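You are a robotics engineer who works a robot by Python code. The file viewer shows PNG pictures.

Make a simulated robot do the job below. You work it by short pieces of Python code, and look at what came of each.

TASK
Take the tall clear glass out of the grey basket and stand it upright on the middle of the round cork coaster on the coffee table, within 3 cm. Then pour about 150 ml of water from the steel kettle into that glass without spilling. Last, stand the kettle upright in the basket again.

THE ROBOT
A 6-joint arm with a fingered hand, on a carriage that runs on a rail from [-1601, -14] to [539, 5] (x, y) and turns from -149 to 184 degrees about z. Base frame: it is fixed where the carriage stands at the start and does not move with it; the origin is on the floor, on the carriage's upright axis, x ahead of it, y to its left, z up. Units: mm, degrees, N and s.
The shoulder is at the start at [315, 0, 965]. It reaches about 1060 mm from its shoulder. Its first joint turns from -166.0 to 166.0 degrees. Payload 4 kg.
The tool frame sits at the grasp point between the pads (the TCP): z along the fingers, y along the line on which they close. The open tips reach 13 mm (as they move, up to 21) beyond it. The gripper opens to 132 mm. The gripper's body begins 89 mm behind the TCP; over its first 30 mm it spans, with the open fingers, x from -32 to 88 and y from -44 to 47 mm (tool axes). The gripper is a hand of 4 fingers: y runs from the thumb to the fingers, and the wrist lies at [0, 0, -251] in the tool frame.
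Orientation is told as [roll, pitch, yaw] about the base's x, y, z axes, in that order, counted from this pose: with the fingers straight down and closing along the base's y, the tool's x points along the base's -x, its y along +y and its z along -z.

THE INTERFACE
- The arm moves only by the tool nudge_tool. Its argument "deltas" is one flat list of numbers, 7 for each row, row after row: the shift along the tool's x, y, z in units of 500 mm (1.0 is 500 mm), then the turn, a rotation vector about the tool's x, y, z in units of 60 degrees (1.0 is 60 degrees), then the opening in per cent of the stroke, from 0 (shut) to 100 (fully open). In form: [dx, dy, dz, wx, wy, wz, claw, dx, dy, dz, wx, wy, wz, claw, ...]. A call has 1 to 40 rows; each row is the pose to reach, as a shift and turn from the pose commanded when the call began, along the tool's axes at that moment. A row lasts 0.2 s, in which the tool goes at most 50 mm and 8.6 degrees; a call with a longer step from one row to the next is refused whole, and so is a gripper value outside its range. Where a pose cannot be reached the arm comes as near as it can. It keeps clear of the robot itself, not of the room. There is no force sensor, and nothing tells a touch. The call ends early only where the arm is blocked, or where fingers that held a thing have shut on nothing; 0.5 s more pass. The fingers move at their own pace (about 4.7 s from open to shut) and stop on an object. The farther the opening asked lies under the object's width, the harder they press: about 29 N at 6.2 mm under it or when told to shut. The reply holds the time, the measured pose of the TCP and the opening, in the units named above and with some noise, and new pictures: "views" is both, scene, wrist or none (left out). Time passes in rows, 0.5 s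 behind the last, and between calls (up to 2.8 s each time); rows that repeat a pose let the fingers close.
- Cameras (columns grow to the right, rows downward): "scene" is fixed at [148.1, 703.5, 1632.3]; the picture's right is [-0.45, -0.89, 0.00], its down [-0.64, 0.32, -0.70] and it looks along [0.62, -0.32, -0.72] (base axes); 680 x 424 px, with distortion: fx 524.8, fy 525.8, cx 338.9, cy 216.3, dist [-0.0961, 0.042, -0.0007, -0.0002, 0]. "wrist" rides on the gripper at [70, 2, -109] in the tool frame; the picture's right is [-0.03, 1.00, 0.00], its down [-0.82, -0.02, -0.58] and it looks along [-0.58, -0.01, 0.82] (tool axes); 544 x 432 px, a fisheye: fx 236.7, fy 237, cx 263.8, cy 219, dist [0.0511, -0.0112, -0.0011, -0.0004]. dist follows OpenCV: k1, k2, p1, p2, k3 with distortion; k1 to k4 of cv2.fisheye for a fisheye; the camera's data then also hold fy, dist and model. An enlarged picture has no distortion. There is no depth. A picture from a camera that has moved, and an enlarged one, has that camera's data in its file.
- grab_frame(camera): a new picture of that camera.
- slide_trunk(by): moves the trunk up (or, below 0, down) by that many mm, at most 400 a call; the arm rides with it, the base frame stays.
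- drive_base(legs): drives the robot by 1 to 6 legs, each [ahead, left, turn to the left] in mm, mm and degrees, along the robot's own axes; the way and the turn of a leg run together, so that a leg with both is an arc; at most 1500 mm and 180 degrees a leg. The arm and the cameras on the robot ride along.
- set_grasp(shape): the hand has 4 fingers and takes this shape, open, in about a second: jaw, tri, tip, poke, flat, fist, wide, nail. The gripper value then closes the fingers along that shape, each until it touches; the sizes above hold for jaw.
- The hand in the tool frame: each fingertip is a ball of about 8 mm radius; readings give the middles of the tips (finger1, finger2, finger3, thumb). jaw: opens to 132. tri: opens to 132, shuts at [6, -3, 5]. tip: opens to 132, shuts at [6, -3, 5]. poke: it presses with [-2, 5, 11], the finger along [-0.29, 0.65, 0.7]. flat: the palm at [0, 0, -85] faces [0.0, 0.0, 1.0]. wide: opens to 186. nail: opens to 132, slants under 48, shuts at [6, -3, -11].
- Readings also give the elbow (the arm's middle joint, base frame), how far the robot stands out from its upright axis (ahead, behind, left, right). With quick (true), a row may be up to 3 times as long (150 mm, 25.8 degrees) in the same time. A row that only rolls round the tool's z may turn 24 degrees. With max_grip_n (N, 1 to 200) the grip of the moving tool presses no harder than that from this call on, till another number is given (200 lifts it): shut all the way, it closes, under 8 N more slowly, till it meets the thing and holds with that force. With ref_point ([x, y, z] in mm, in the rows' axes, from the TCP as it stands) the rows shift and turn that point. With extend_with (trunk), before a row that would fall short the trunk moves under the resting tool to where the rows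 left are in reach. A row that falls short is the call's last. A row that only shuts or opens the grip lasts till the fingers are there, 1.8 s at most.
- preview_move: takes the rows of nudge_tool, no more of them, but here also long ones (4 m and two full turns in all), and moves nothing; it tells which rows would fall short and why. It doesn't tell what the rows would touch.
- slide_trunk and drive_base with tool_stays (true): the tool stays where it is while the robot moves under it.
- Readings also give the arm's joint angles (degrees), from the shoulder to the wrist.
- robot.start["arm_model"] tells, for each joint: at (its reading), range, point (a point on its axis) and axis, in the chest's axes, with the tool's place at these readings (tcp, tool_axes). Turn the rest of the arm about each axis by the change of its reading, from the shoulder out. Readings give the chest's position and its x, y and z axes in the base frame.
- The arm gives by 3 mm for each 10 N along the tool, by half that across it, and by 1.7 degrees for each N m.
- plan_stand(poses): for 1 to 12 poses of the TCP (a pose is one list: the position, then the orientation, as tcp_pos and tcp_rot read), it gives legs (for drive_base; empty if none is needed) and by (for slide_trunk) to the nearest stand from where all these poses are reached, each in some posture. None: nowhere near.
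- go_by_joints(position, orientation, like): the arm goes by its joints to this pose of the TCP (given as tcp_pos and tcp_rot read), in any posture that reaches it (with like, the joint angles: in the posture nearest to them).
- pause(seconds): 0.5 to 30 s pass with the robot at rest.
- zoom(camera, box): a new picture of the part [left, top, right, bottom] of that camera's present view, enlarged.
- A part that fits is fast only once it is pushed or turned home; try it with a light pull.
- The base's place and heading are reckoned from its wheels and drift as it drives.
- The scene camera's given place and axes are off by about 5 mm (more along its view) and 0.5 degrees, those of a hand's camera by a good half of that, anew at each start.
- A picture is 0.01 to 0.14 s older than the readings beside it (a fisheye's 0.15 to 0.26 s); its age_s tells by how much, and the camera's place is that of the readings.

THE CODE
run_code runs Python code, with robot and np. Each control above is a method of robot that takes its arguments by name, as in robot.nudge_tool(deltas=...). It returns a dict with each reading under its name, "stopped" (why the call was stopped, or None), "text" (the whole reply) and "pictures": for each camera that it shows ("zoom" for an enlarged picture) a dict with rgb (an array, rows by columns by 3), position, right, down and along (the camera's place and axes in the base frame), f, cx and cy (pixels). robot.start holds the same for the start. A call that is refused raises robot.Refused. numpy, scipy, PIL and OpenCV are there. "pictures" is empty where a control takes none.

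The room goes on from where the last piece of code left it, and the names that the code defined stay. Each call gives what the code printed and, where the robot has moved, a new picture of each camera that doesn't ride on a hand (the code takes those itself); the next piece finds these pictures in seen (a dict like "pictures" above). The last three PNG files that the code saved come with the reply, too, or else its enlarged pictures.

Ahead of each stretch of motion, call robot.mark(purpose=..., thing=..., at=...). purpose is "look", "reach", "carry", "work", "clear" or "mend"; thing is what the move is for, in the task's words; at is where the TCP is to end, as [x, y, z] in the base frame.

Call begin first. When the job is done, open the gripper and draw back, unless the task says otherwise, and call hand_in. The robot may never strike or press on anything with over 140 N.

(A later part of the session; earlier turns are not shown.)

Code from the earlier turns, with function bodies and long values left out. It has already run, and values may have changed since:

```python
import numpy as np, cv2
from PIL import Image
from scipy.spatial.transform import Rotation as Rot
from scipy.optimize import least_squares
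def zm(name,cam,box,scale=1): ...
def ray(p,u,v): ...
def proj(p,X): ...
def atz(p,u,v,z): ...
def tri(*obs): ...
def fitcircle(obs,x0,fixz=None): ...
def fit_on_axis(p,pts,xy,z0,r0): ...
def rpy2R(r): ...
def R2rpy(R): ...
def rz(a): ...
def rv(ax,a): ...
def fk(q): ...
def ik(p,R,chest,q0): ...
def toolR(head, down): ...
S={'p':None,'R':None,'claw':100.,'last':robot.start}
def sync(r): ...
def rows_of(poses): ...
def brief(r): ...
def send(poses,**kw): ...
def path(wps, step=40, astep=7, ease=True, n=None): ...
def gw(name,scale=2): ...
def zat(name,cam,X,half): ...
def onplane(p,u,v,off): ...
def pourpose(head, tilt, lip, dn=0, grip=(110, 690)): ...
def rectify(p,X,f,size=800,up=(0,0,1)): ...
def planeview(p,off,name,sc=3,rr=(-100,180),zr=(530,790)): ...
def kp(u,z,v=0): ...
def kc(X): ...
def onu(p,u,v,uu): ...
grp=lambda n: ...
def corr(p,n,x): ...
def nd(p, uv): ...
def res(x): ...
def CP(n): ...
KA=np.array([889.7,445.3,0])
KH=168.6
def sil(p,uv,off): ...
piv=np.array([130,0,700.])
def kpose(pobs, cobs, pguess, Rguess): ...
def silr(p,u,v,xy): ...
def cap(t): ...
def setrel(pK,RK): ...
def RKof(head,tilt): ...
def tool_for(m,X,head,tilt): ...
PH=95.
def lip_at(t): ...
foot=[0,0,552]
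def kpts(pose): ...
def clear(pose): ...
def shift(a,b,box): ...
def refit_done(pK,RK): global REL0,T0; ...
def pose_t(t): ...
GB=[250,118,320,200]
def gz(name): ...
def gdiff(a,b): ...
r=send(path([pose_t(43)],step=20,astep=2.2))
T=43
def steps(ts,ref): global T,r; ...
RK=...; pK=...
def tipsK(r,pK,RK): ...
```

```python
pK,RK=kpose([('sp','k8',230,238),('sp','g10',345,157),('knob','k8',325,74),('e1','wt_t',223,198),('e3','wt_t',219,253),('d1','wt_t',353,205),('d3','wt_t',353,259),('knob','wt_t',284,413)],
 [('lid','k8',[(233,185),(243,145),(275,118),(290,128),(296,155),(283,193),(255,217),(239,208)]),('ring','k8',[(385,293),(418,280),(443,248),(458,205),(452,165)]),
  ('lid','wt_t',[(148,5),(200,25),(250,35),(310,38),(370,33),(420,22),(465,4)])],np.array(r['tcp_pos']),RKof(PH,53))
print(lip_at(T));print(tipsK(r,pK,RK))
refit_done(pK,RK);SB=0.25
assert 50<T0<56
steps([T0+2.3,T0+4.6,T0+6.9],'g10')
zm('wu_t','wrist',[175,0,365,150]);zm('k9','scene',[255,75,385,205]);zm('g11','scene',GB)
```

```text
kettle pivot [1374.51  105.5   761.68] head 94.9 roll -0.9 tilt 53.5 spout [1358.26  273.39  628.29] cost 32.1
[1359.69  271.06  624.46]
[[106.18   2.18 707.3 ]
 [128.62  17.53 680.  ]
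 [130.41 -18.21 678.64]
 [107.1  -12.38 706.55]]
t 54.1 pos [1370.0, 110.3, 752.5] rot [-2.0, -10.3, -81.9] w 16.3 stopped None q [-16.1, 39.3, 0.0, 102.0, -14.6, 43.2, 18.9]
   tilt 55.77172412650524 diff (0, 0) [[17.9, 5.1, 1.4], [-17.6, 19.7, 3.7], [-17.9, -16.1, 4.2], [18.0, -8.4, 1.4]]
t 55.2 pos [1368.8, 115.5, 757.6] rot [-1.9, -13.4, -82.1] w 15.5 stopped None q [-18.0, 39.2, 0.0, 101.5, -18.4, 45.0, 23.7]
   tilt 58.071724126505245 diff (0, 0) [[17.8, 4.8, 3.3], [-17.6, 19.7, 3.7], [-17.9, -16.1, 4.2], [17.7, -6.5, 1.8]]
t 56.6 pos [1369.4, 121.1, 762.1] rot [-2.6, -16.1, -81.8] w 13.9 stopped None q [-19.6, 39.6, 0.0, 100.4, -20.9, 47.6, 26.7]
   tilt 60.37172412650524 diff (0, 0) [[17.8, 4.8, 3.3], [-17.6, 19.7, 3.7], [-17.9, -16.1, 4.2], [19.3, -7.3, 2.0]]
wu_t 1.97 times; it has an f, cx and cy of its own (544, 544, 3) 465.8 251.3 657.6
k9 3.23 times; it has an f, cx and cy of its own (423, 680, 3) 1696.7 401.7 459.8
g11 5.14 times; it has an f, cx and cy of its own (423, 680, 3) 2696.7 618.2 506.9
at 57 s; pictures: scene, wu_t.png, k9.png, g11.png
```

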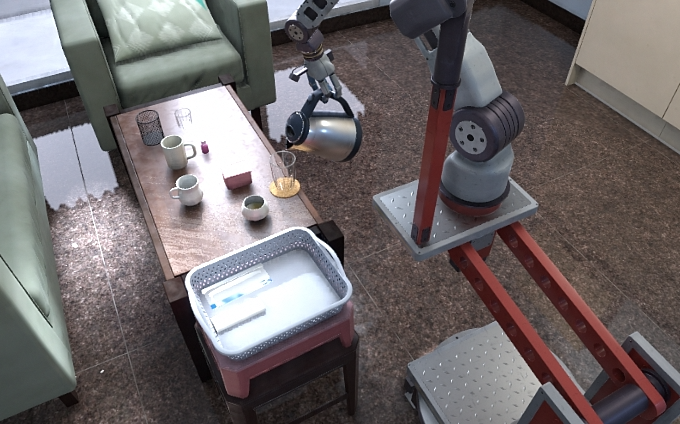

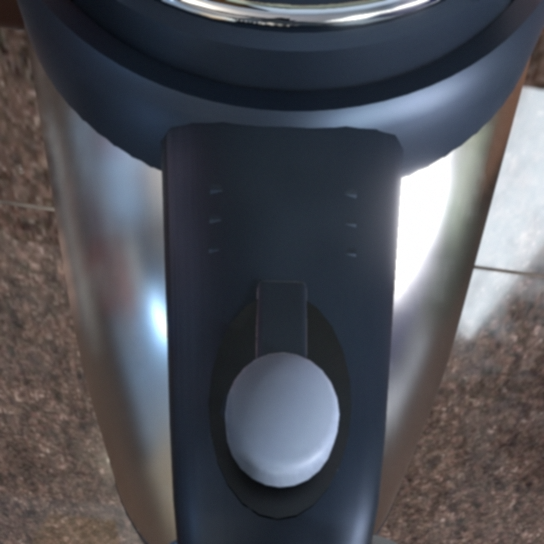

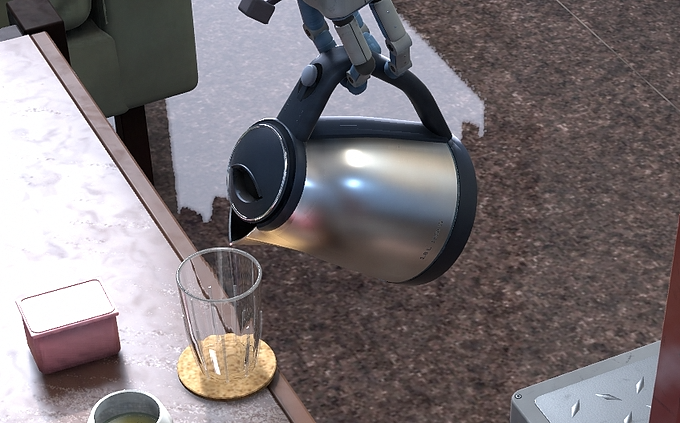

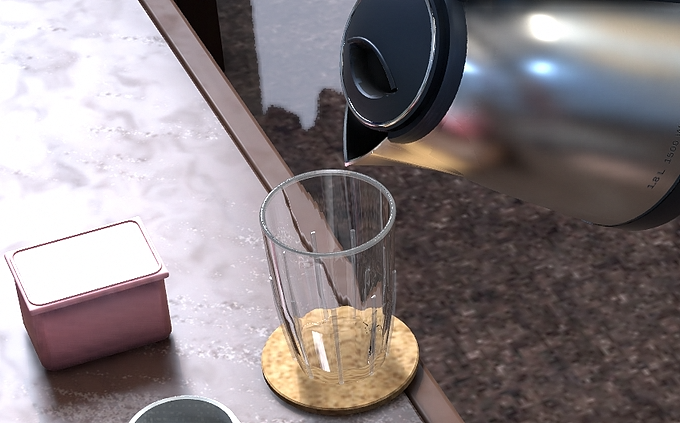

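```python
pK,RK=kpose([('sp','k9',231,244),('sp','g11',346,166),('knob','k9',311,75),('e1','wu_t',217,190),('e3','wu_t',214,250),('d1','wu_t',352,195),('d3','wu_t',351,254),('knob','wu_t',282,419)],
 [('lid','k9',[(229,185),(238,145),(266,122),(281,133),(286,160),(276,198),(252,221),(236,211)]),('ring','k9',[(398,283),(428,268),(450,235),(459,195),(451,152)]),
  ('lid','wu_t',[(195,2),(240,12),(305,16),(360,13),(410,3)])],np.array(r['tcp_pos']),RKof(PH,60))
print(lip_at(T));print(tipsK(r,pK,RK))
refit_done(pK,RK);SB=0.25
assert 57<T0<63
steps([T0+2.4,T0+4.8],'g11')
zm('wv_t','wrist',[175,0,365,150]);zm('k10','scene',[255,75,385,205]);zm('g12','scene',GB)
```

```text
kettle pivot [1370.39  121.05  773.39] head 93.8 roll -1.3 tilt 59.8 spout [1357.11  273.42  622.21] cost 33.7
[1359.69  271.06  619.68]
[[104.79   2.86 704.48]
 [129.35  20.12 680.52]
 [131.02 -15.58 678.32]
 [105.21  -9.32 705.9 ]]
t 57.9 pos [1372.7, 124.5, 764.5] rot [-1.1, -19.8, -80.9] w 9.0 stopped None q [-21.5, 39.7, 0.0, 100.7, -25.9, 48.1, 31.2]
   tilt 62.21025046161009 diff (0, 0) [[17.2, 4.2, 1.3], [-18.1, 7.0, 1.7], [-18.0, -2.1, -1.0], [19.3, -6.4, 1.4]]
lower fingers slipping
wv_t 1.97 times; it has an f, cx and cy of its own (544, 544, 3) 465.8 251.3 657.6
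k10 3.23 times; it has an f, cx and cy of its own (423, 680, 3) 1696.7 401.7 459.8
g12 5.14 times; it has an f, cx and cy of its own (423, 680, 3) 2696.7 618.2 506.9
at 58 s; pictures: scene, wv_t.png, k10.png, g12.png
```

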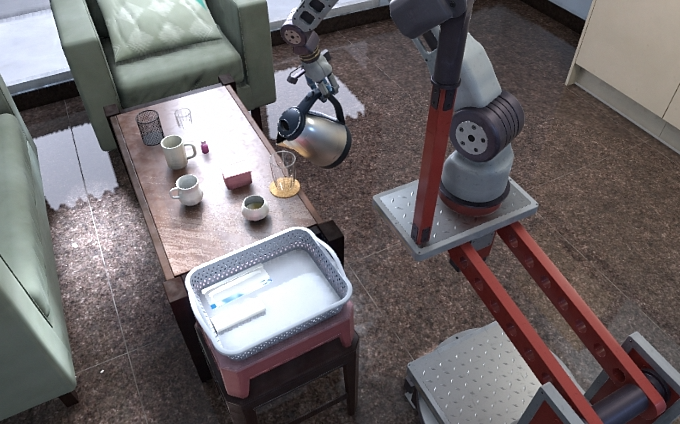

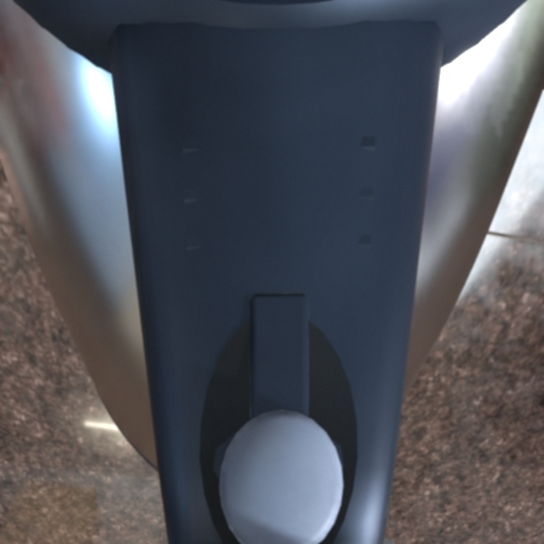

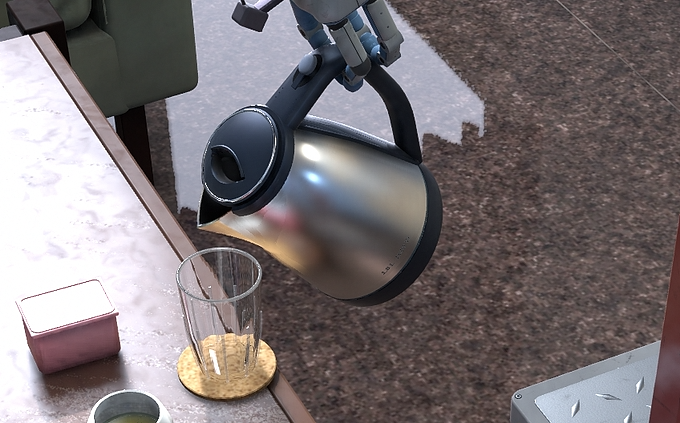

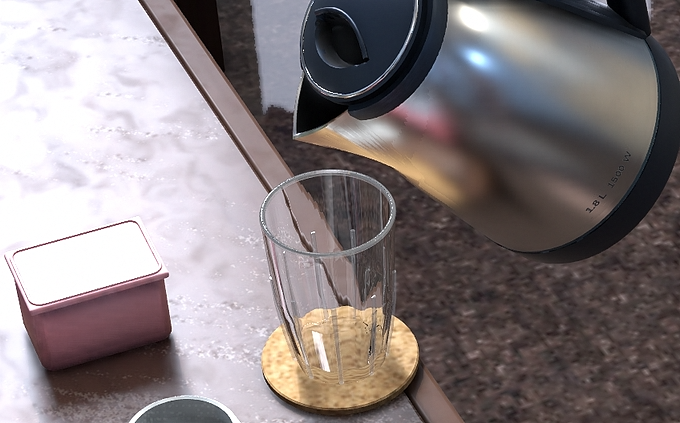

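```python
print(r['text'])
zm('k11','scene',[255,75,385,205]);zm('h3','scene',[285,60,355,130]);gw('ww')
print(shift('k10','k11',(190,100,300,240)))
```

```text
time: 57.9
tcp_pos: [1372.7, 124.5, 764.5]
tcp_rot: [-1.1, -19.8, -80.9]
gripper_width: 9.0
shape: jaw
fingertips: [[17.2, 4.2, 1.3], [-18.1, 7.0, 1.7], [-18.0, -2.1, -1.0], [19.3, -6.4, 1.4]]
joint angles: [-21.5, 39.7, 0.0, 100.7, -25.9, 48.1, 31.2]
elbow: [1110.2, 111.7, 1264.5]
joints allow a turn about the tool's z of: [140.0, -200.0]
trunk travel left (down, up): [-280.0, 349.0]
robot x, y, heading: [515.6, 3.5, -0.4]
stands out: [912.0, 2347.0, 292.0, 237.0]
chest position: [829.3, 3.3, 965.0]
chest axes: [[1.0, -0.0063, -0.0003], [0.0063, 1.0, 0.0], [0.0003, 0.0, 1.0]]
k11 3.23 times; it has an f, cx and cy of its own (423, 680, 3) 1696.7 401.7 459.8
h3 5.97 times; it has an f, cx and cy of its own (423, 680, 3) 3131.9 453.4 938.7
(0, 0, 1.0)
at 58 s; pictures: k11.png, h3.png, ww.png
```

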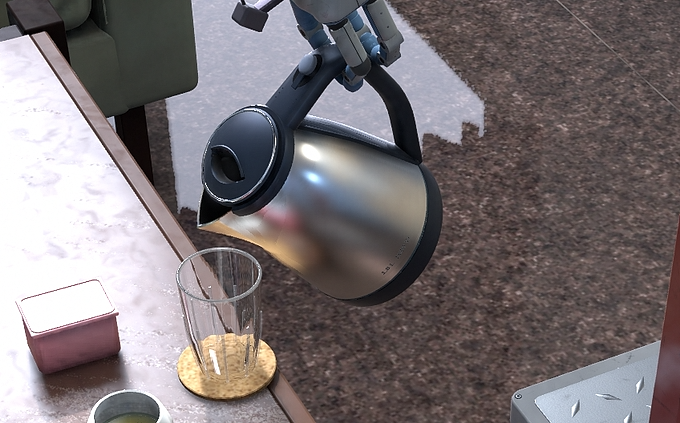

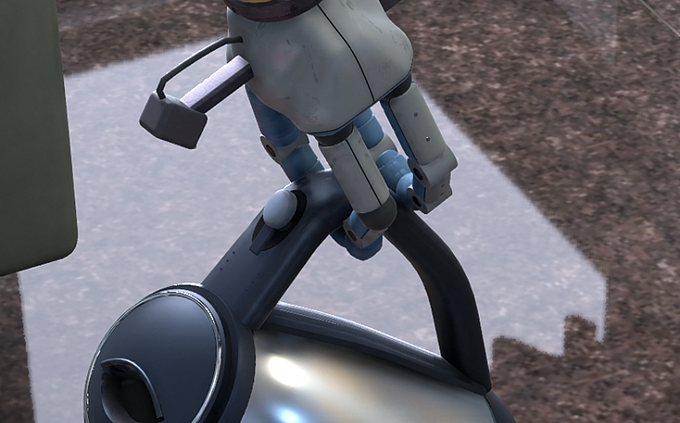

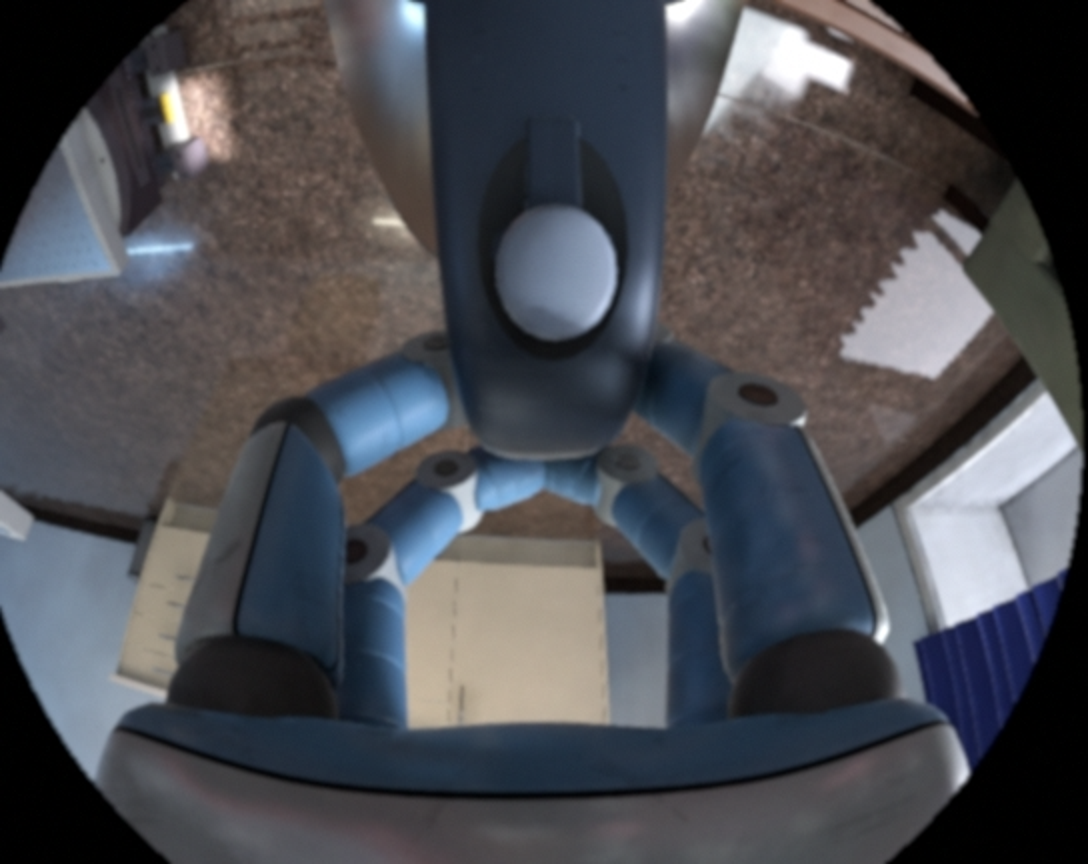

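```python
pK9,RK9=pK,RK
pK,RK=kpose([('sp','k10',198,227),('sp','g12',294,139),('knob','k10',310,64),('e1','wv_t',190,148),('e3','wv_t',194,244),('d1','wv_t',368,143),('d3','wv_t',365,239),('knob','wv_t',281,482)],
 [('lid','k10',[(204,170),(217,132),(255,107),(272,117),(277,142),(262,182),(228,203),(209,194)]),('ring','k10',[(340,299),(380,288),(410,255),(427,210),(421,175)])],np.array(r['tcp_pos']),RKof(PH,43))
print(tipsK(r,pK,RK))
def kview(n,pK,RK,off,sc=4,rr=(40,170),zr=(550,780),gam=.55):
    p=CP(n);u,v=np.meshgrid(np.arange(rr[0],rr[1],1/sc),np.arange(zr[1],zr[0],-1/sc))
    X=pK+(np.stack([u,off+0*u,v],-1)-piv)@RK.T
    q=proj(p,X.reshape(-1,3)).reshape(*u.shape,2).astype(np.float32)
    im=cv2.remap(p['rgb'],q[...,0],q[...,1],cv2.INTER_CUBIC);im=((im/255.)**gam*255).astype(np.uint8).copy()
    for a in range(rr[0],rr[1],20):
        cv2.line(im,(int((a-rr[0])*sc),0),(int((a-rr[0])*sc),im.shape[0]),(0,200,0),1);cv2.putText(im,str(a),(int((a-rr[0])*sc)+2,12),0,.4,(255,255,0))
    for b in range(zr[0]+10,zr[1],20):
        cv2.line(im,(0,int((zr[1]-b)*sc)),(im.shape[1],int((zr[1]-b)*sc)),(0,200,0),1);cv2.putText(im,str(b),(0,int((zr[1]-b)*sc)-2),0,.4,(255,255,0))
    return im
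zm('h4','scene',[300,85,365,150])
print('view dir in kettle axes',RK.T@(pK-CP('h4')['position'])/np.linalg.norm(pK-CP('h4')['position']))
Image.fromarray(np.concatenate([kview('h4',pK,RK,o) for o in (-12,0,12)],1)).save('hp.png')
# far rim of the basket, seen from two wrist places and the scene
def line_z(obs):
    def f(x):
        out=[]
        for n,uv in obs:
            for u,v in uv:
                o,d=ray(CP(n),u,v);a=np.array([x[0],420,x[1]]);b=np.array([x[2],1,0]);nn=np.cross(d,b);out.append((a-o)@nn/np.linalg.norm(nn))
        return out
    s=least_squares(f,[1025,615,0]);return s.x,s.fun
zm('b1','scene',[180,220,360,365])
print(line_z([('wl',[(450/2,588/2),(560/2,570/2),(680/2,535/2)]),('wb_h',[(385,172),(450,105),(530,15)]),('wj_h',[(250,532),(350,510),(500,470)])]))
```

```text
kettle pivot [1374.73  124.78  769.29] head 97.8 roll -0.9 tilt 45.8 spout [1348.12  307.76  659.49] cost 56.1
[[110.46   1.96 703.06]
 [141.97   5.32 687.25]
 [143.18  -3.79 689.62]
 [108.66  -8.67 703.78]]
h4 6.46 times; it has an f, cx and cy of its own (423, 680, 3) 3391.2 381.4 851.7
view dir in kettle axes [-0.06  0.71 -0.7 ]
b1 2.88 times; it has an f, cx and cy of its own (423, 680, 3) 1509.2 541.4 -10.8
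(array([1049.65,  616.12,   -0.06]), array([ 1.67, -2.81, -3.71,  0.6 ,  0.22,  1.54,  0.9 ,  0.39,  2.42]))
at 58 s; pictures: h4.png, hp.png, b1.png
```

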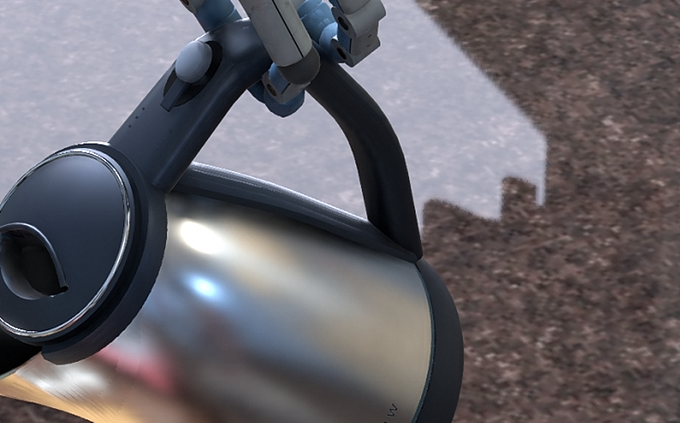

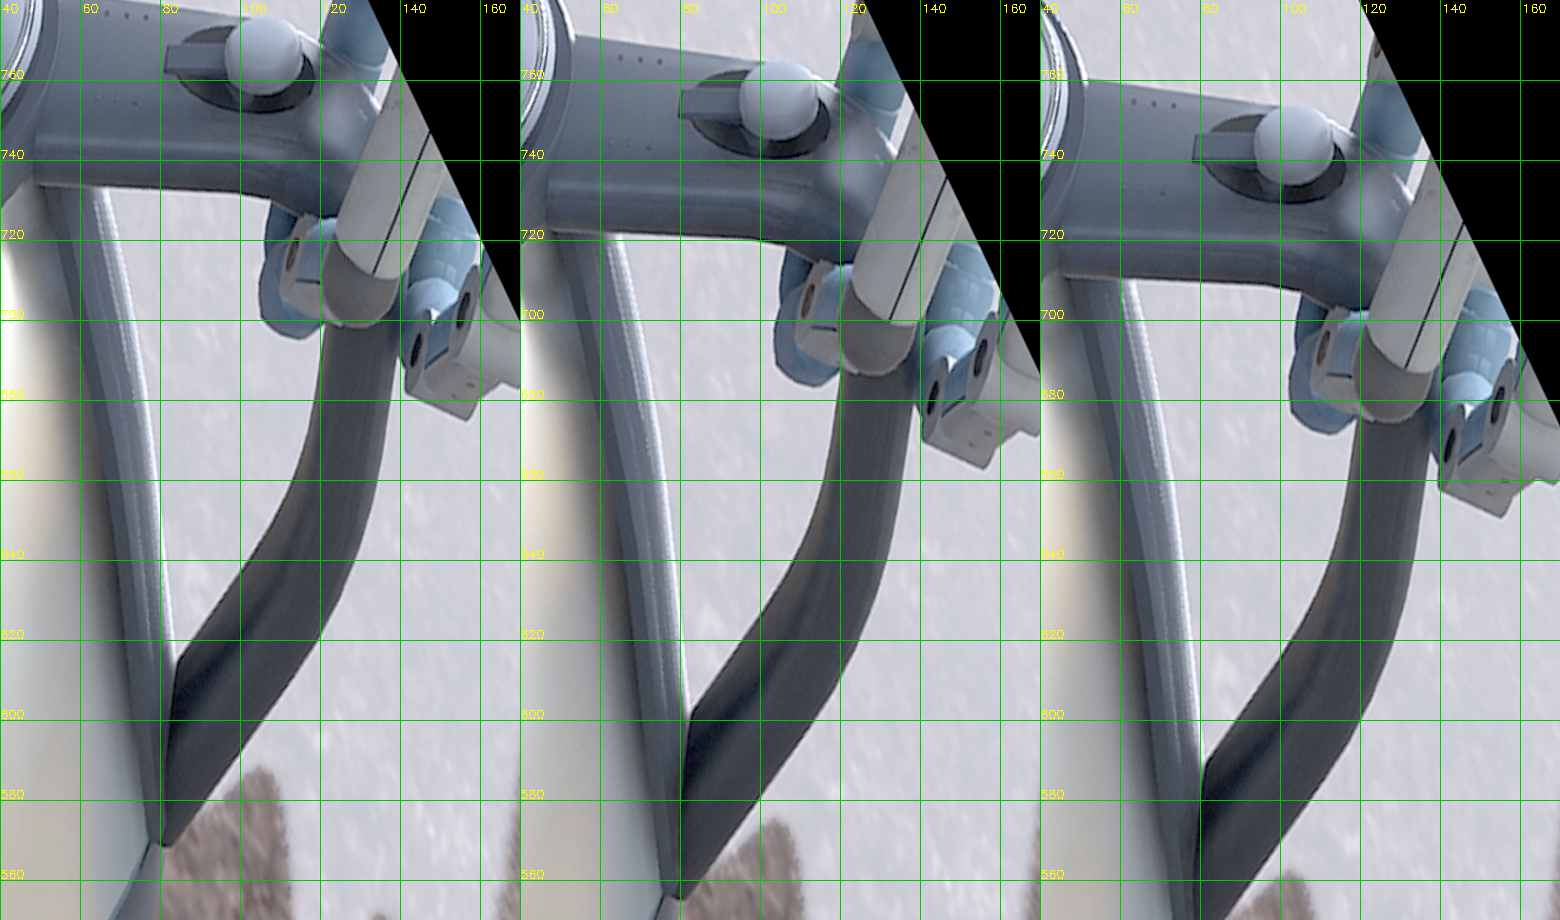

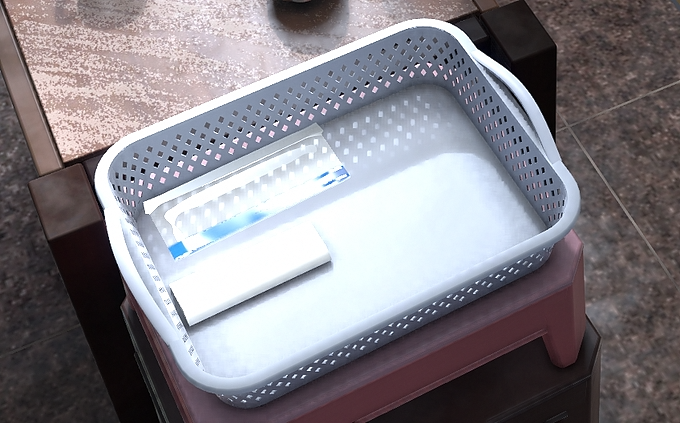

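```python
p=CP('b1')
for nm,uv,zz in [('roll',(331,261),553),('roll',(316,226),562),('bag',(350,178),553),('bag',(322,130),556),('floor far right',(440,86),553),('floor right',(500,160),553),('floor right',(545,228),553),('rim front in',(400,297),616),('rim front in',(520,245),616),('rim right in',(545,160),616),('rim right in',(480,72),616),('rim far in',(380,42),616),('rim far out',(375,33),616),('rim far out',(150,133),616)]:
    X=atz(p,*uv,zz);print(nm,X,round(np.linalg.norm(X[:2]-KA[:2])),kc(X))
setrel(pK,RK)
wps=[tool_for(piv,pK+[-5,-35,55],100,43),tool_for(foot,[1215,150,675],126,28)]
ps=path(wps,step=25,astep=4);print(len(ps));print(np.array([clear(q) for q in ps])[::2])
```

```text
roll [880.21 531.47 553.  ] 87 [-26.34  82.59 553.  ]
roll [913.48 531.46 562.  ] 89 [  6.28  89.16 562.  ]
bag [955.14 484.3  553.  ] 76 [ 56.44  51.17 553.  ]
bag [1015.41  487.56  556.  ] 133 [114.88  66.27 556.  ]
floor far right [1018.03  368.26  553.  ] 150 [141.02 -50.16 553.  ]
floor right [913.53 355.61 553.  ] 93 [ 41.09 -83.21 553.  ]
floor right [829.03 352.79 553.  ] 111 [ -41.18 -102.68  553.  ]
rim front in [781.82 505.22 616.  ] 123 [-117.59   37.41  616.  ]
rim front in [783.64 398.96 616.  ] 116 [-94.81 -66.39 616.  ]
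rim right in [851.95 341.67 616.  ] 110 [ -16.52 -109.04  616.  ]
rim right in [966.56 349.03 616.  ] 123 [ 94.37 -79.18 616.  ]
rim far in [1040.18  415.34  616.  ] 153 [153.43   0.37 616.  ]
rim far out [1052.57  415.17  616.  ] 166 [165.61   2.65 616.  ]
rim far out [1030.39  633.62  616.  ] 235 [100.69 212.41 616.  ]
15
[[ 16.21 359.07  45.32 288.12]
 [ 39.49 354.88  73.06 296.4 ]
 [ 65.73 347.09  98.79 302.67]
 [ 72.78 323.88 105.39 284.84]
 [ 75.11 286.97 114.67 257.38]
 [ 81.28 238.27 123.95 219.82]
 [ 98.41 192.97 130.5  183.33]
 [106.18 177.01 132.17 169.91]]
at 58 s; pictures: none, as the robot has not moved
```

```python
robot.mark(purpose='mend',thing='steel kettle',at=[1010,417,695])
r=send(ps);print(r['fingertips'])
gw('wx');zm('wx_t','wrist',[175,0,365,200]);zat('k12','scene',pK*0+[1205,165,790],72)
```

```text
t 61.6 pos [1239.9, 114.0, 861.7] rot [0.2, -1.9, -52.7] w 8.3 stopped None q [-16.5, 13.9, 0.0, 124.3, -2.6, 41.0, -19.0]
[[18.7, 5.0, 0.7], [-18.6, 6.0, 2.0], [-17.4, -3.1, -1.2], [19.3, -6.4, 1.4]]
wx_t 1.80 times; it has an f, cx and cy of its own (544, 544, 3) 425.9 253.0 578.1
k12 2.91 times; it has an f, cx and cy of its own (423, 680, 3) 1527.0 339.5 491.0
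at 62 s; pictures: scene, wx.png, wx_t.png, k12.png
```

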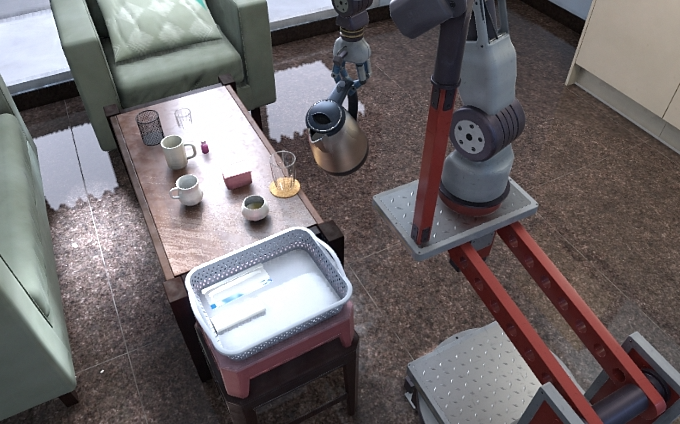

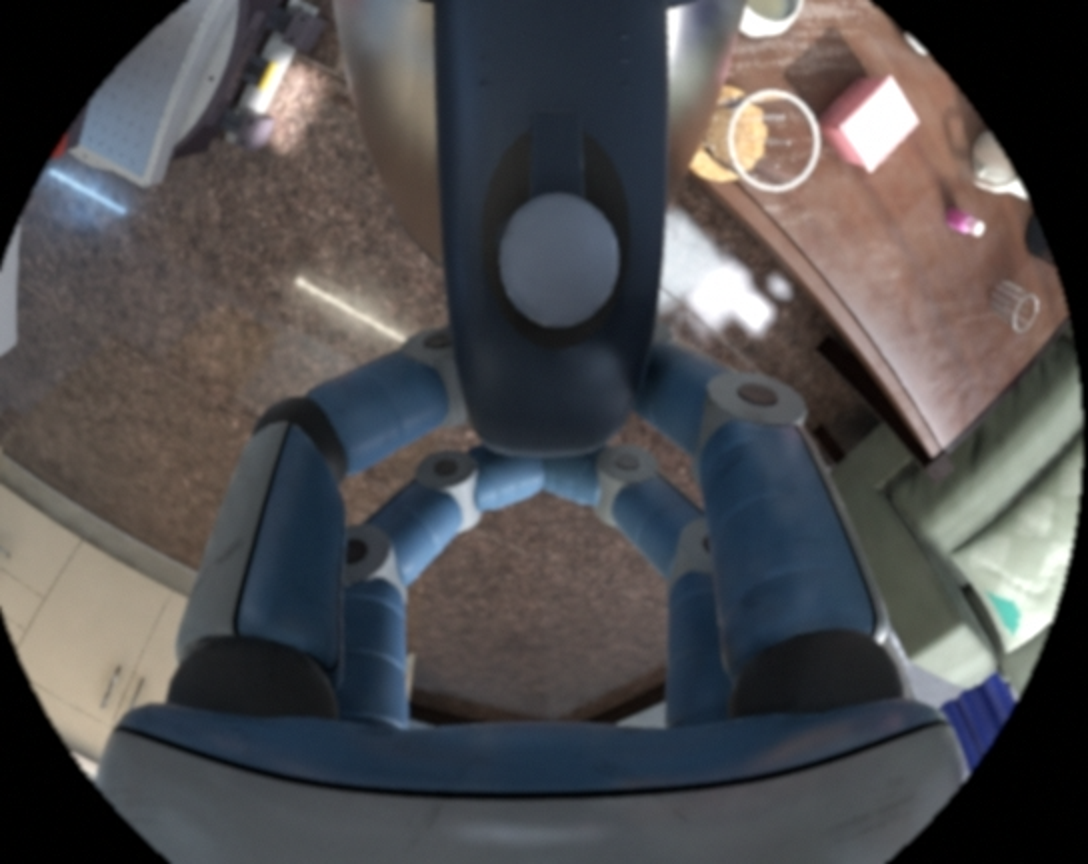

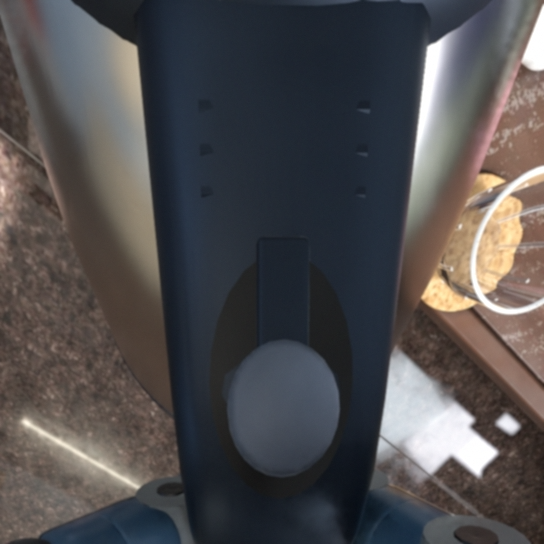

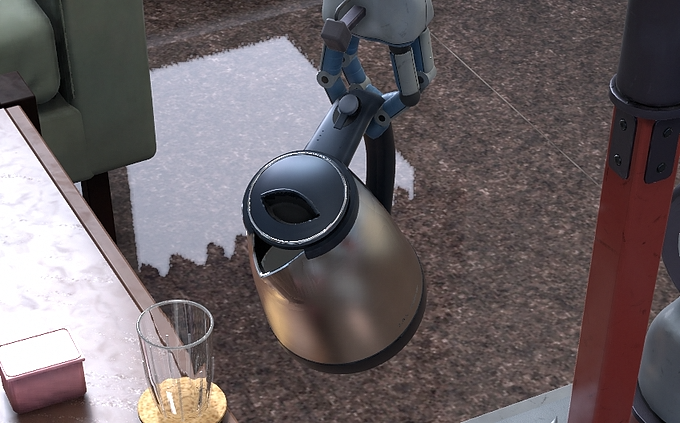

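```python
wps=[tool_for(foot,[1080,300,690],150,13),tool_for(foot,[965,402,685],163,3),tool_for(foot,[886,442,655],KH,-2)]
ps=path(wps,step=28,astep=4);print(len(ps));print(np.array([clear(q) for q in ps]).min(0))
t=robot.preview_move(deltas=rows_of(ps))['text'];print(t)
assert 'every row is in reach' in t
r=send(ps);print(r['fingertips'])
gw('wy');zm('wy_t','wrist',[175,0,365,200]);zat('k13','scene',[900,440,770],72)
```

```text
22
[106.41  76.09 132.44  22.17]
every row is in reach
fingertips at the last pose, as now bent (base frame): [[1000.0, 422.0, 802.0], [1031.0, 418.0, 784.0], [1031.0, 409.0, 786.0], [997.0, 412.0, 801.0]]
t 66.5 pos [1014.4, 415.1, 795.3] rot [1.1, 28.1, -10.0] w 7.2 stopped None q [-52.6, 30.7, 0.0, 116.1, 33.0, 51.2, -52.6]
[[18.5, 5.2, 1.7], [-18.2, 5.8, 0.5], [-18.3, -3.4, 0.0], [19.3, -5.5, 3.0]]
wy_t 1.80 times; it has an f, cx and cy of its own (544, 544, 3) 425.9 253.0 578.1
k13 2.93 times; it has an f, cx and cy of its own (423, 680, 3) 1535.2 481.2 162.1
at 67 s; pictures: scene, wy.png, wy_t.png, k13.png
```

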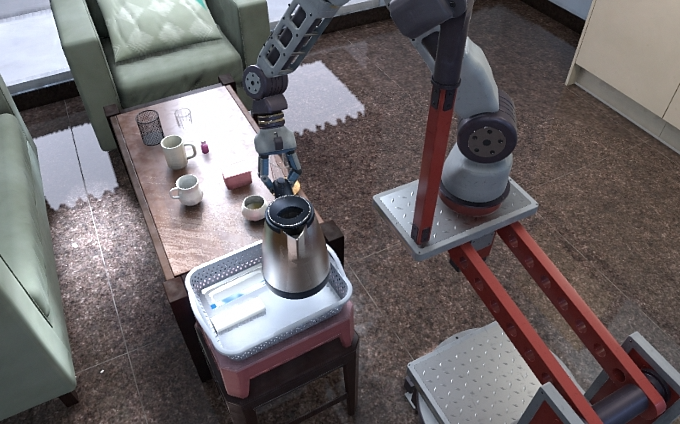

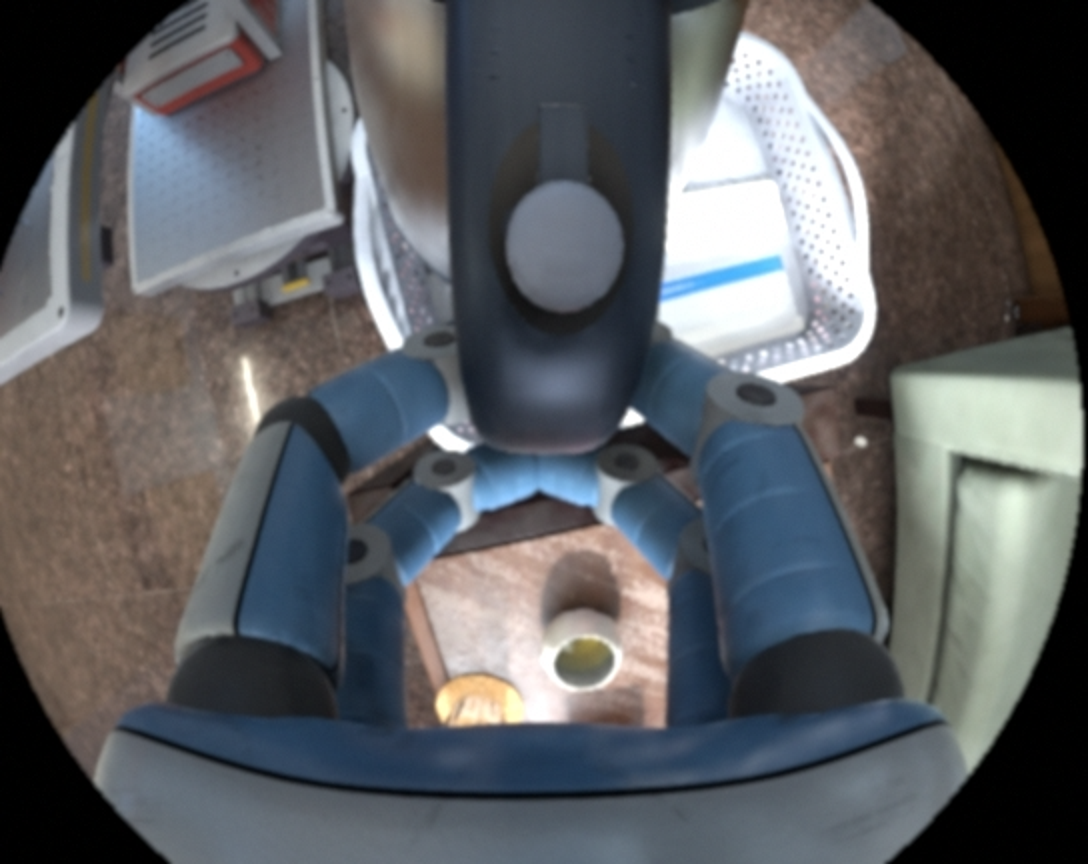

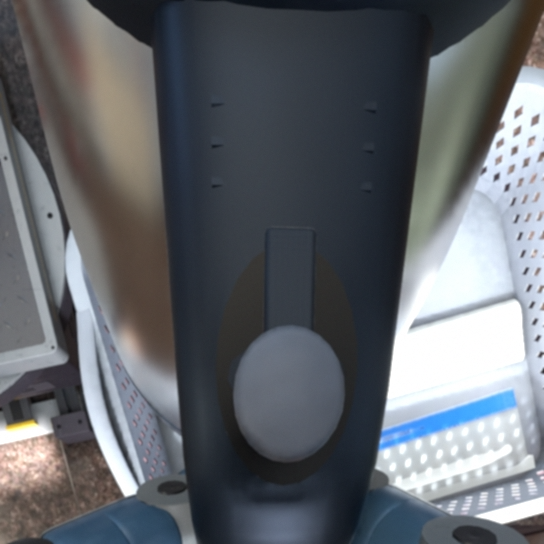

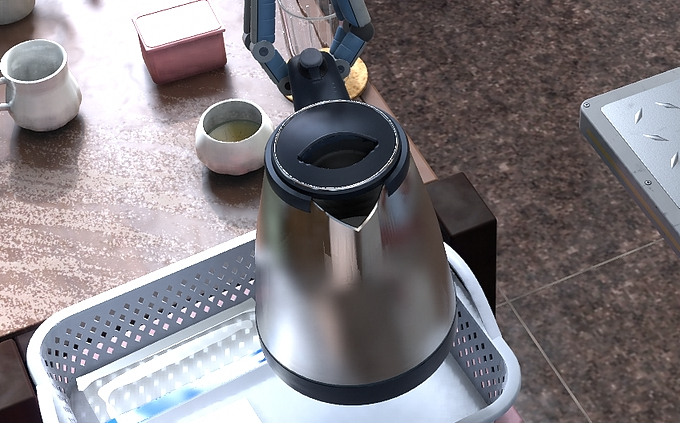

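```python
pK,RK=kpose([('sp','k13',357,231),('knob','k13',311,60),('e1','wy_t',217,102),('e3','wy_t',216,182),('d1','wy_t',371,106),('d3','wy_t',366,187),('knob','wy_t',289,393)],
 [('lid','k13',[(273,150),(287,117),(335,100),(378,111),(398,143),(382,175),(335,191),(292,179)]),('ring','k13',[(256,318),(277,362),(345,385),(415,366),(455,310)])],np.array(r['tcp_pos']),RKof(KH,0))
ft=pK+RK@(np.array(foot)-piv);print(ft);print(tipsK(r,pK,RK))
setrel(pK,RK)
assert np.linalg.norm(ft[:2]-[886,442])<20
wps=[tool_for(foot,[884,442,620],KH,0),tool_for(foot,[884,442,566],KH,0)]
ps=path(wps,step=20,astep=2)+[tool_for(foot,[884,442,zz],KH,0) for zz in (561,557,554,551.5,550)]
r=send(ps);print(r['fingertips'],S['p'],R2rpy(S['R']))
gw('wA');zm('wA_t','wrist',[175,0,365,200]);zm('k14','scene',[240,180,340,325])
```

```text
kettle pivot [1013.43  416.77  796.61] head 167.7 roll -1.5 tilt 0.7 spout [810.3  462.76 850.15] cost 7.0
[887.38 440.29 647.07]
[[114.11   2.96 706.27]
 [146.8    5.28 689.7 ]
 [147.41  -3.92 689.69]
 [113.11  -7.74 705.05]]
t 69.4 pos [1014.1, 414.5, 696.2] rot [2.4, 29.3, -8.6] w 7.3 stopped None q [-51.9, 42.3, 0.0, 116.3, 41.0, 42.6, -65.1]
[[18.5, 5.2, 1.7], [-18.2, 5.8, 0.5], [-18.3, -3.4, 0.0], [19.3, -5.5, 3.0]] [1013.9   412.73  695.27] [ 2.35 29.06 -8.56]
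wA_t 1.80 times; it has an f, cx and cy of its own (544, 544, 3) 425.9 253.0 578.1
k14 2.91 times; it has an f, cx and cy of its own (423, 680, 3) 1525.3 483.0 105.5
at 69 s; pictures: scene, wA.png, wA_t.png, k14.png
```

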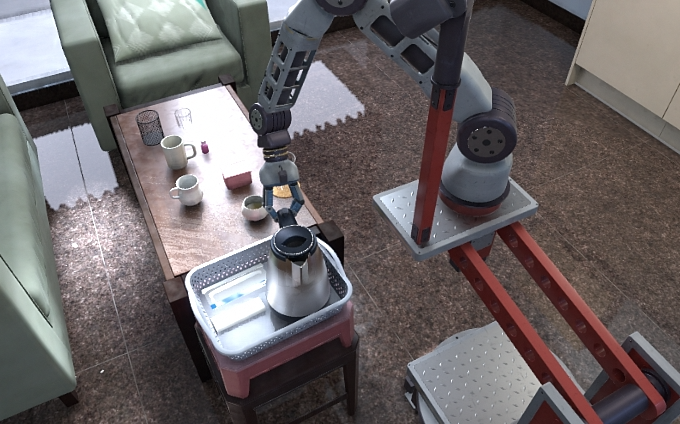

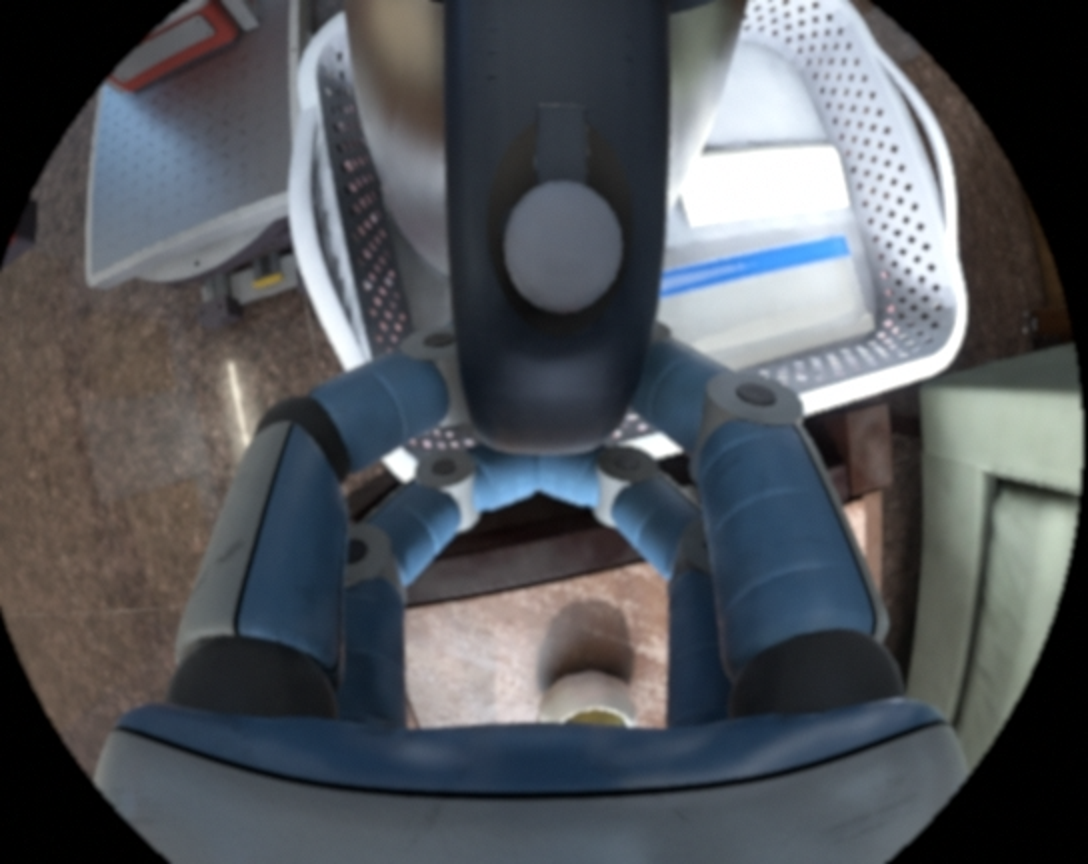

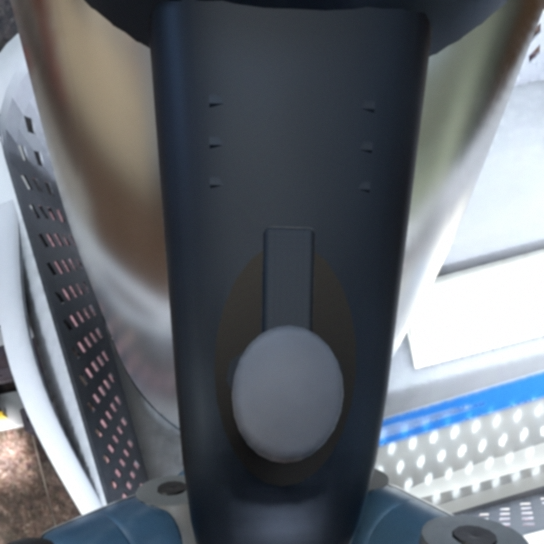

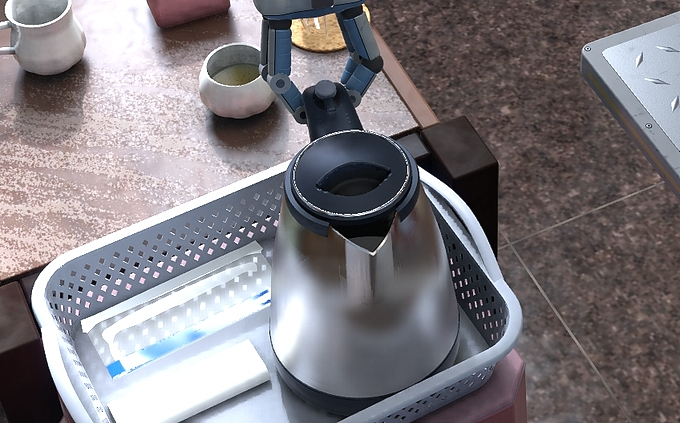

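```python
pK,RK=kpose([('sp','k14',373,254),('knob','k14',326,91),('e1','wA_t',215,101),('e3','wA_t',214,182),('d1','wA_t',369,106),('d3','wA_t',365,187),('knob','wA_t',288,393)],
 [('lid','k14',[(293,178),(306,147),(352,131),(392,142),(410,173),(395,202),(350,216),(310,205)]),('ring','k14',[(271,330),(290,372),(355,396),(420,378),(459,325)])],np.array(r['tcp_pos']),RKof(KH,0))
ft=pK+RK@(np.array(foot)-piv);print(ft)
assert ft[2]<556
p0,R0_=S['p'].copy(),S['R'].copy()
r=send([(p0-[0,0,1.5],R0_,0),(p0-[0,0,3],R0_,0),(p0-[0,0,3],R0_,25),(p0-[0,0,3],R0_,46)]);print(r['fingertips'])
gw('wB');zm('wB_t','wrist',[175,0,365,200]);zm('k15','scene',[240,180,340,325])
```

```text
kettle pivot [1013.34  416.17  699.41] head 168.7 roll -0.3 tilt -0.6 spout [810.48 457.12 757.85] cost 12.0
[884.1  441.18 552.87]
t 72.0 pos [1013.3, 413.4, 692.7] rot [2.5, 29.0, -8.5] w 60.2 stopped None q [-52.1, 42.8, 0.0, 116.3, 41.3, 42.0, -65.4]
[[18.5, 37.6, 5.8], [-18.0, 37.3, 5.9], [-17.9, -38.1, 5.1], [18.8, -38.7, 5.3]]
wB_t 1.80 times; it has an f, cx and cy of its own (544, 544, 3) 425.9 253.0 578.1
k15 2.91 times; it has an f, cx and cy of its own (423, 680, 3) 1525.3 483.0 105.5
at 72 s; pictures: scene, wB.png, wB_t.png, k15.png
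```

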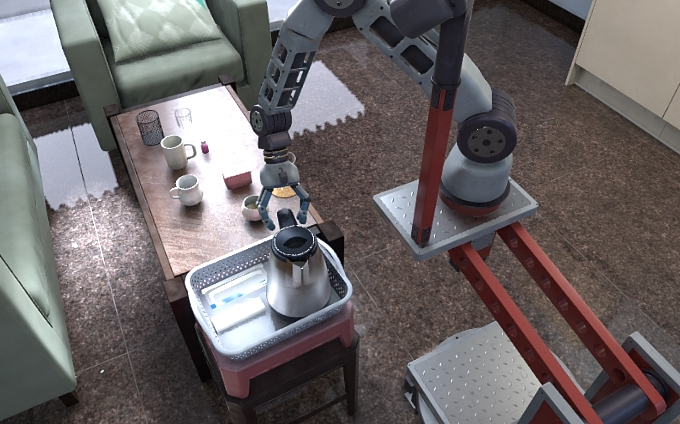

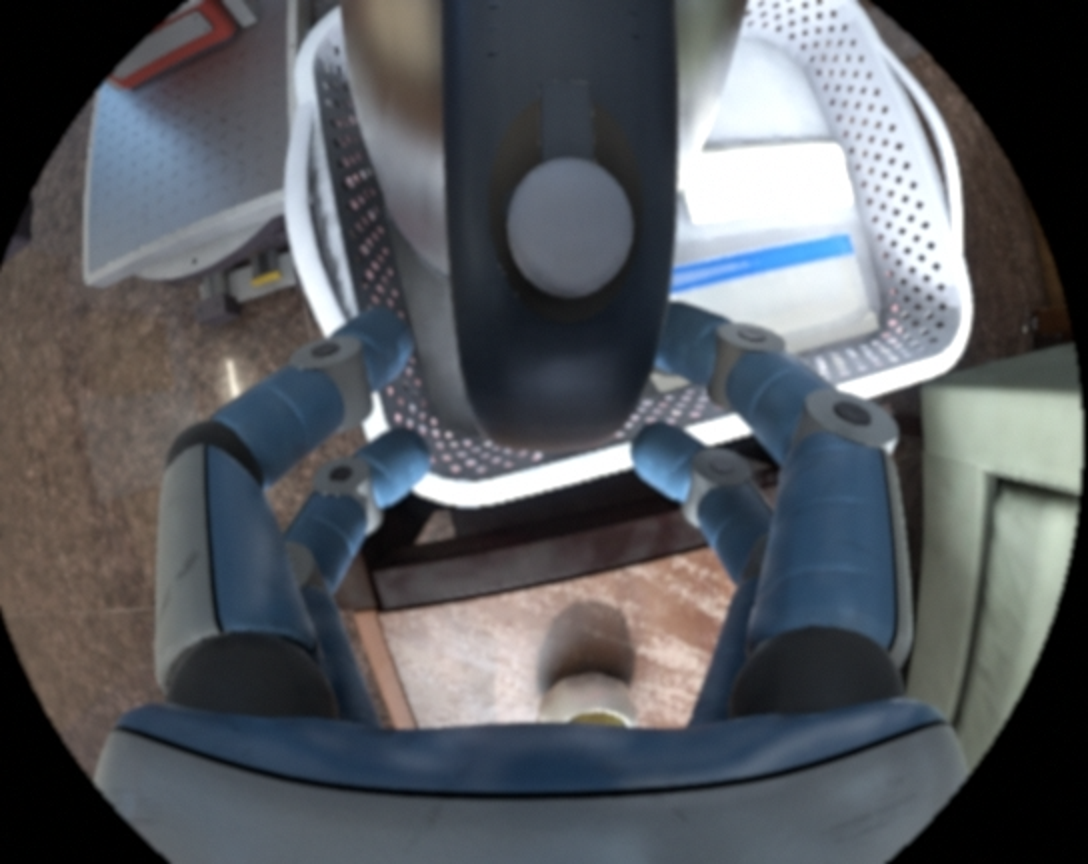

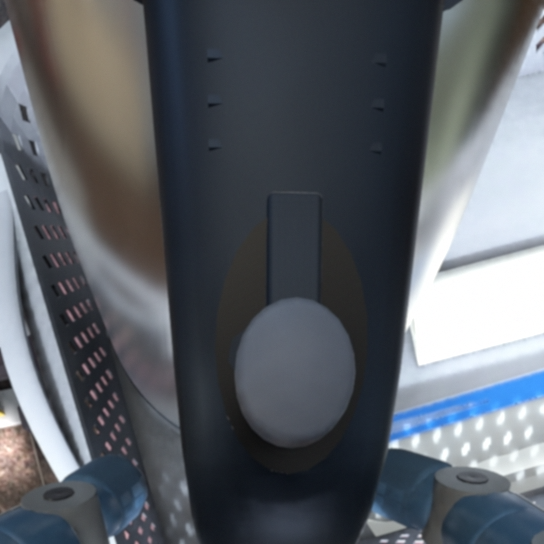

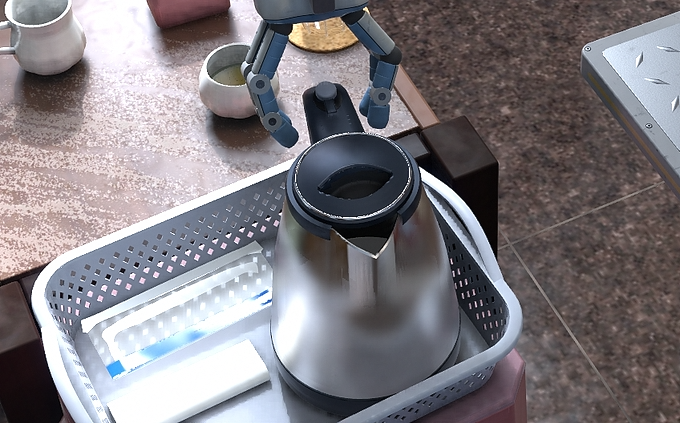

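```python
pK,RK=kpose([('sp','k15',375,257),('knob','k15',326,92),('e1','wB_t',213,55),('e3','wB_t',214,145),('d1','wB_t',380,60),('d3','wB_t',376,148),('knob','wB_t',295,372)],
 [('lid','k15',[(295,180),(308,149),(354,133),(394,144),(412,175),(397,204),(352,219),(312,207)]),('ring','k15',[(272,331),(290,372),(355,397),(420,380),(460,326)])],np.array(r['tcp_pos']),RKof(KH,0))
ft=pK+RK@(np.array(foot)-piv);print(ft)
KH2=Rot.from_matrix(RK).as_euler('ZXY',degrees=True)[0]+180
RKs=RKof(KH2,0);pKs=np.array([pK[0],pK[1],700.])
def kq(u,z,v=0): return pKs+RKs@(np.array([u,v,z])-piv)
assert abs(KH2-168.6)<4
pk2=kq(111.1,638.4);Rk2=toolR(KH2,26)
robot.mark(purpose='mend',thing='steel kettle',at=[float(x) for x in pk2])
S['p']=S['p']+np.array([0,1.0,0.5])
r=send(path([(pk2,Rk2,42)],step=15,astep=5));print(r['fingertips'],pk2);print(tipsK(r,pKs,RKs))
gw('wC');zm('wC_h','wrist',[175,100,355,280]);zm('wC_t','wrist',[150,0,380,170])
```

```text
kettle pivot [1012.18  416.66  699.84] head 169.2 roll -0.3 tilt -0.1 spout [808.46 456.14 756.28] cost 10.3
[884.14 440.39 552.04]
t 74.7 pos [992.1, 420.8, 637.3] rot [0.1, 63.9, -10.5] w 55.6 stopped None q [-44.8, 65.9, 0.0, 99.1, 50.3, 73.0, -77.2]
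[[18.5, 35.3, 5.2], [-18.1, 35.2, 4.9], [-17.6, -36.1, 4.9], [19.8, -36.6, 5.6]] [993.62 420.21 638.4 ]
[[ 96.55  35.54 651.65]
 [112.92  35.53 618.92]
 [112.98 -35.77 619.31]
 [ 95.9  -36.37 652.59]]
wC_h 2.67 times; it has an f, cx and cy of its own (544, 544, 3) 632.6 267.8 365.0
wC_t 1.57 times; it has an f, cx and cy of its own (544, 544, 3) 370.9 268.3 570.0
at 75 s; pictures: scene, wC.png, wC_h.png, wC_t.png
```

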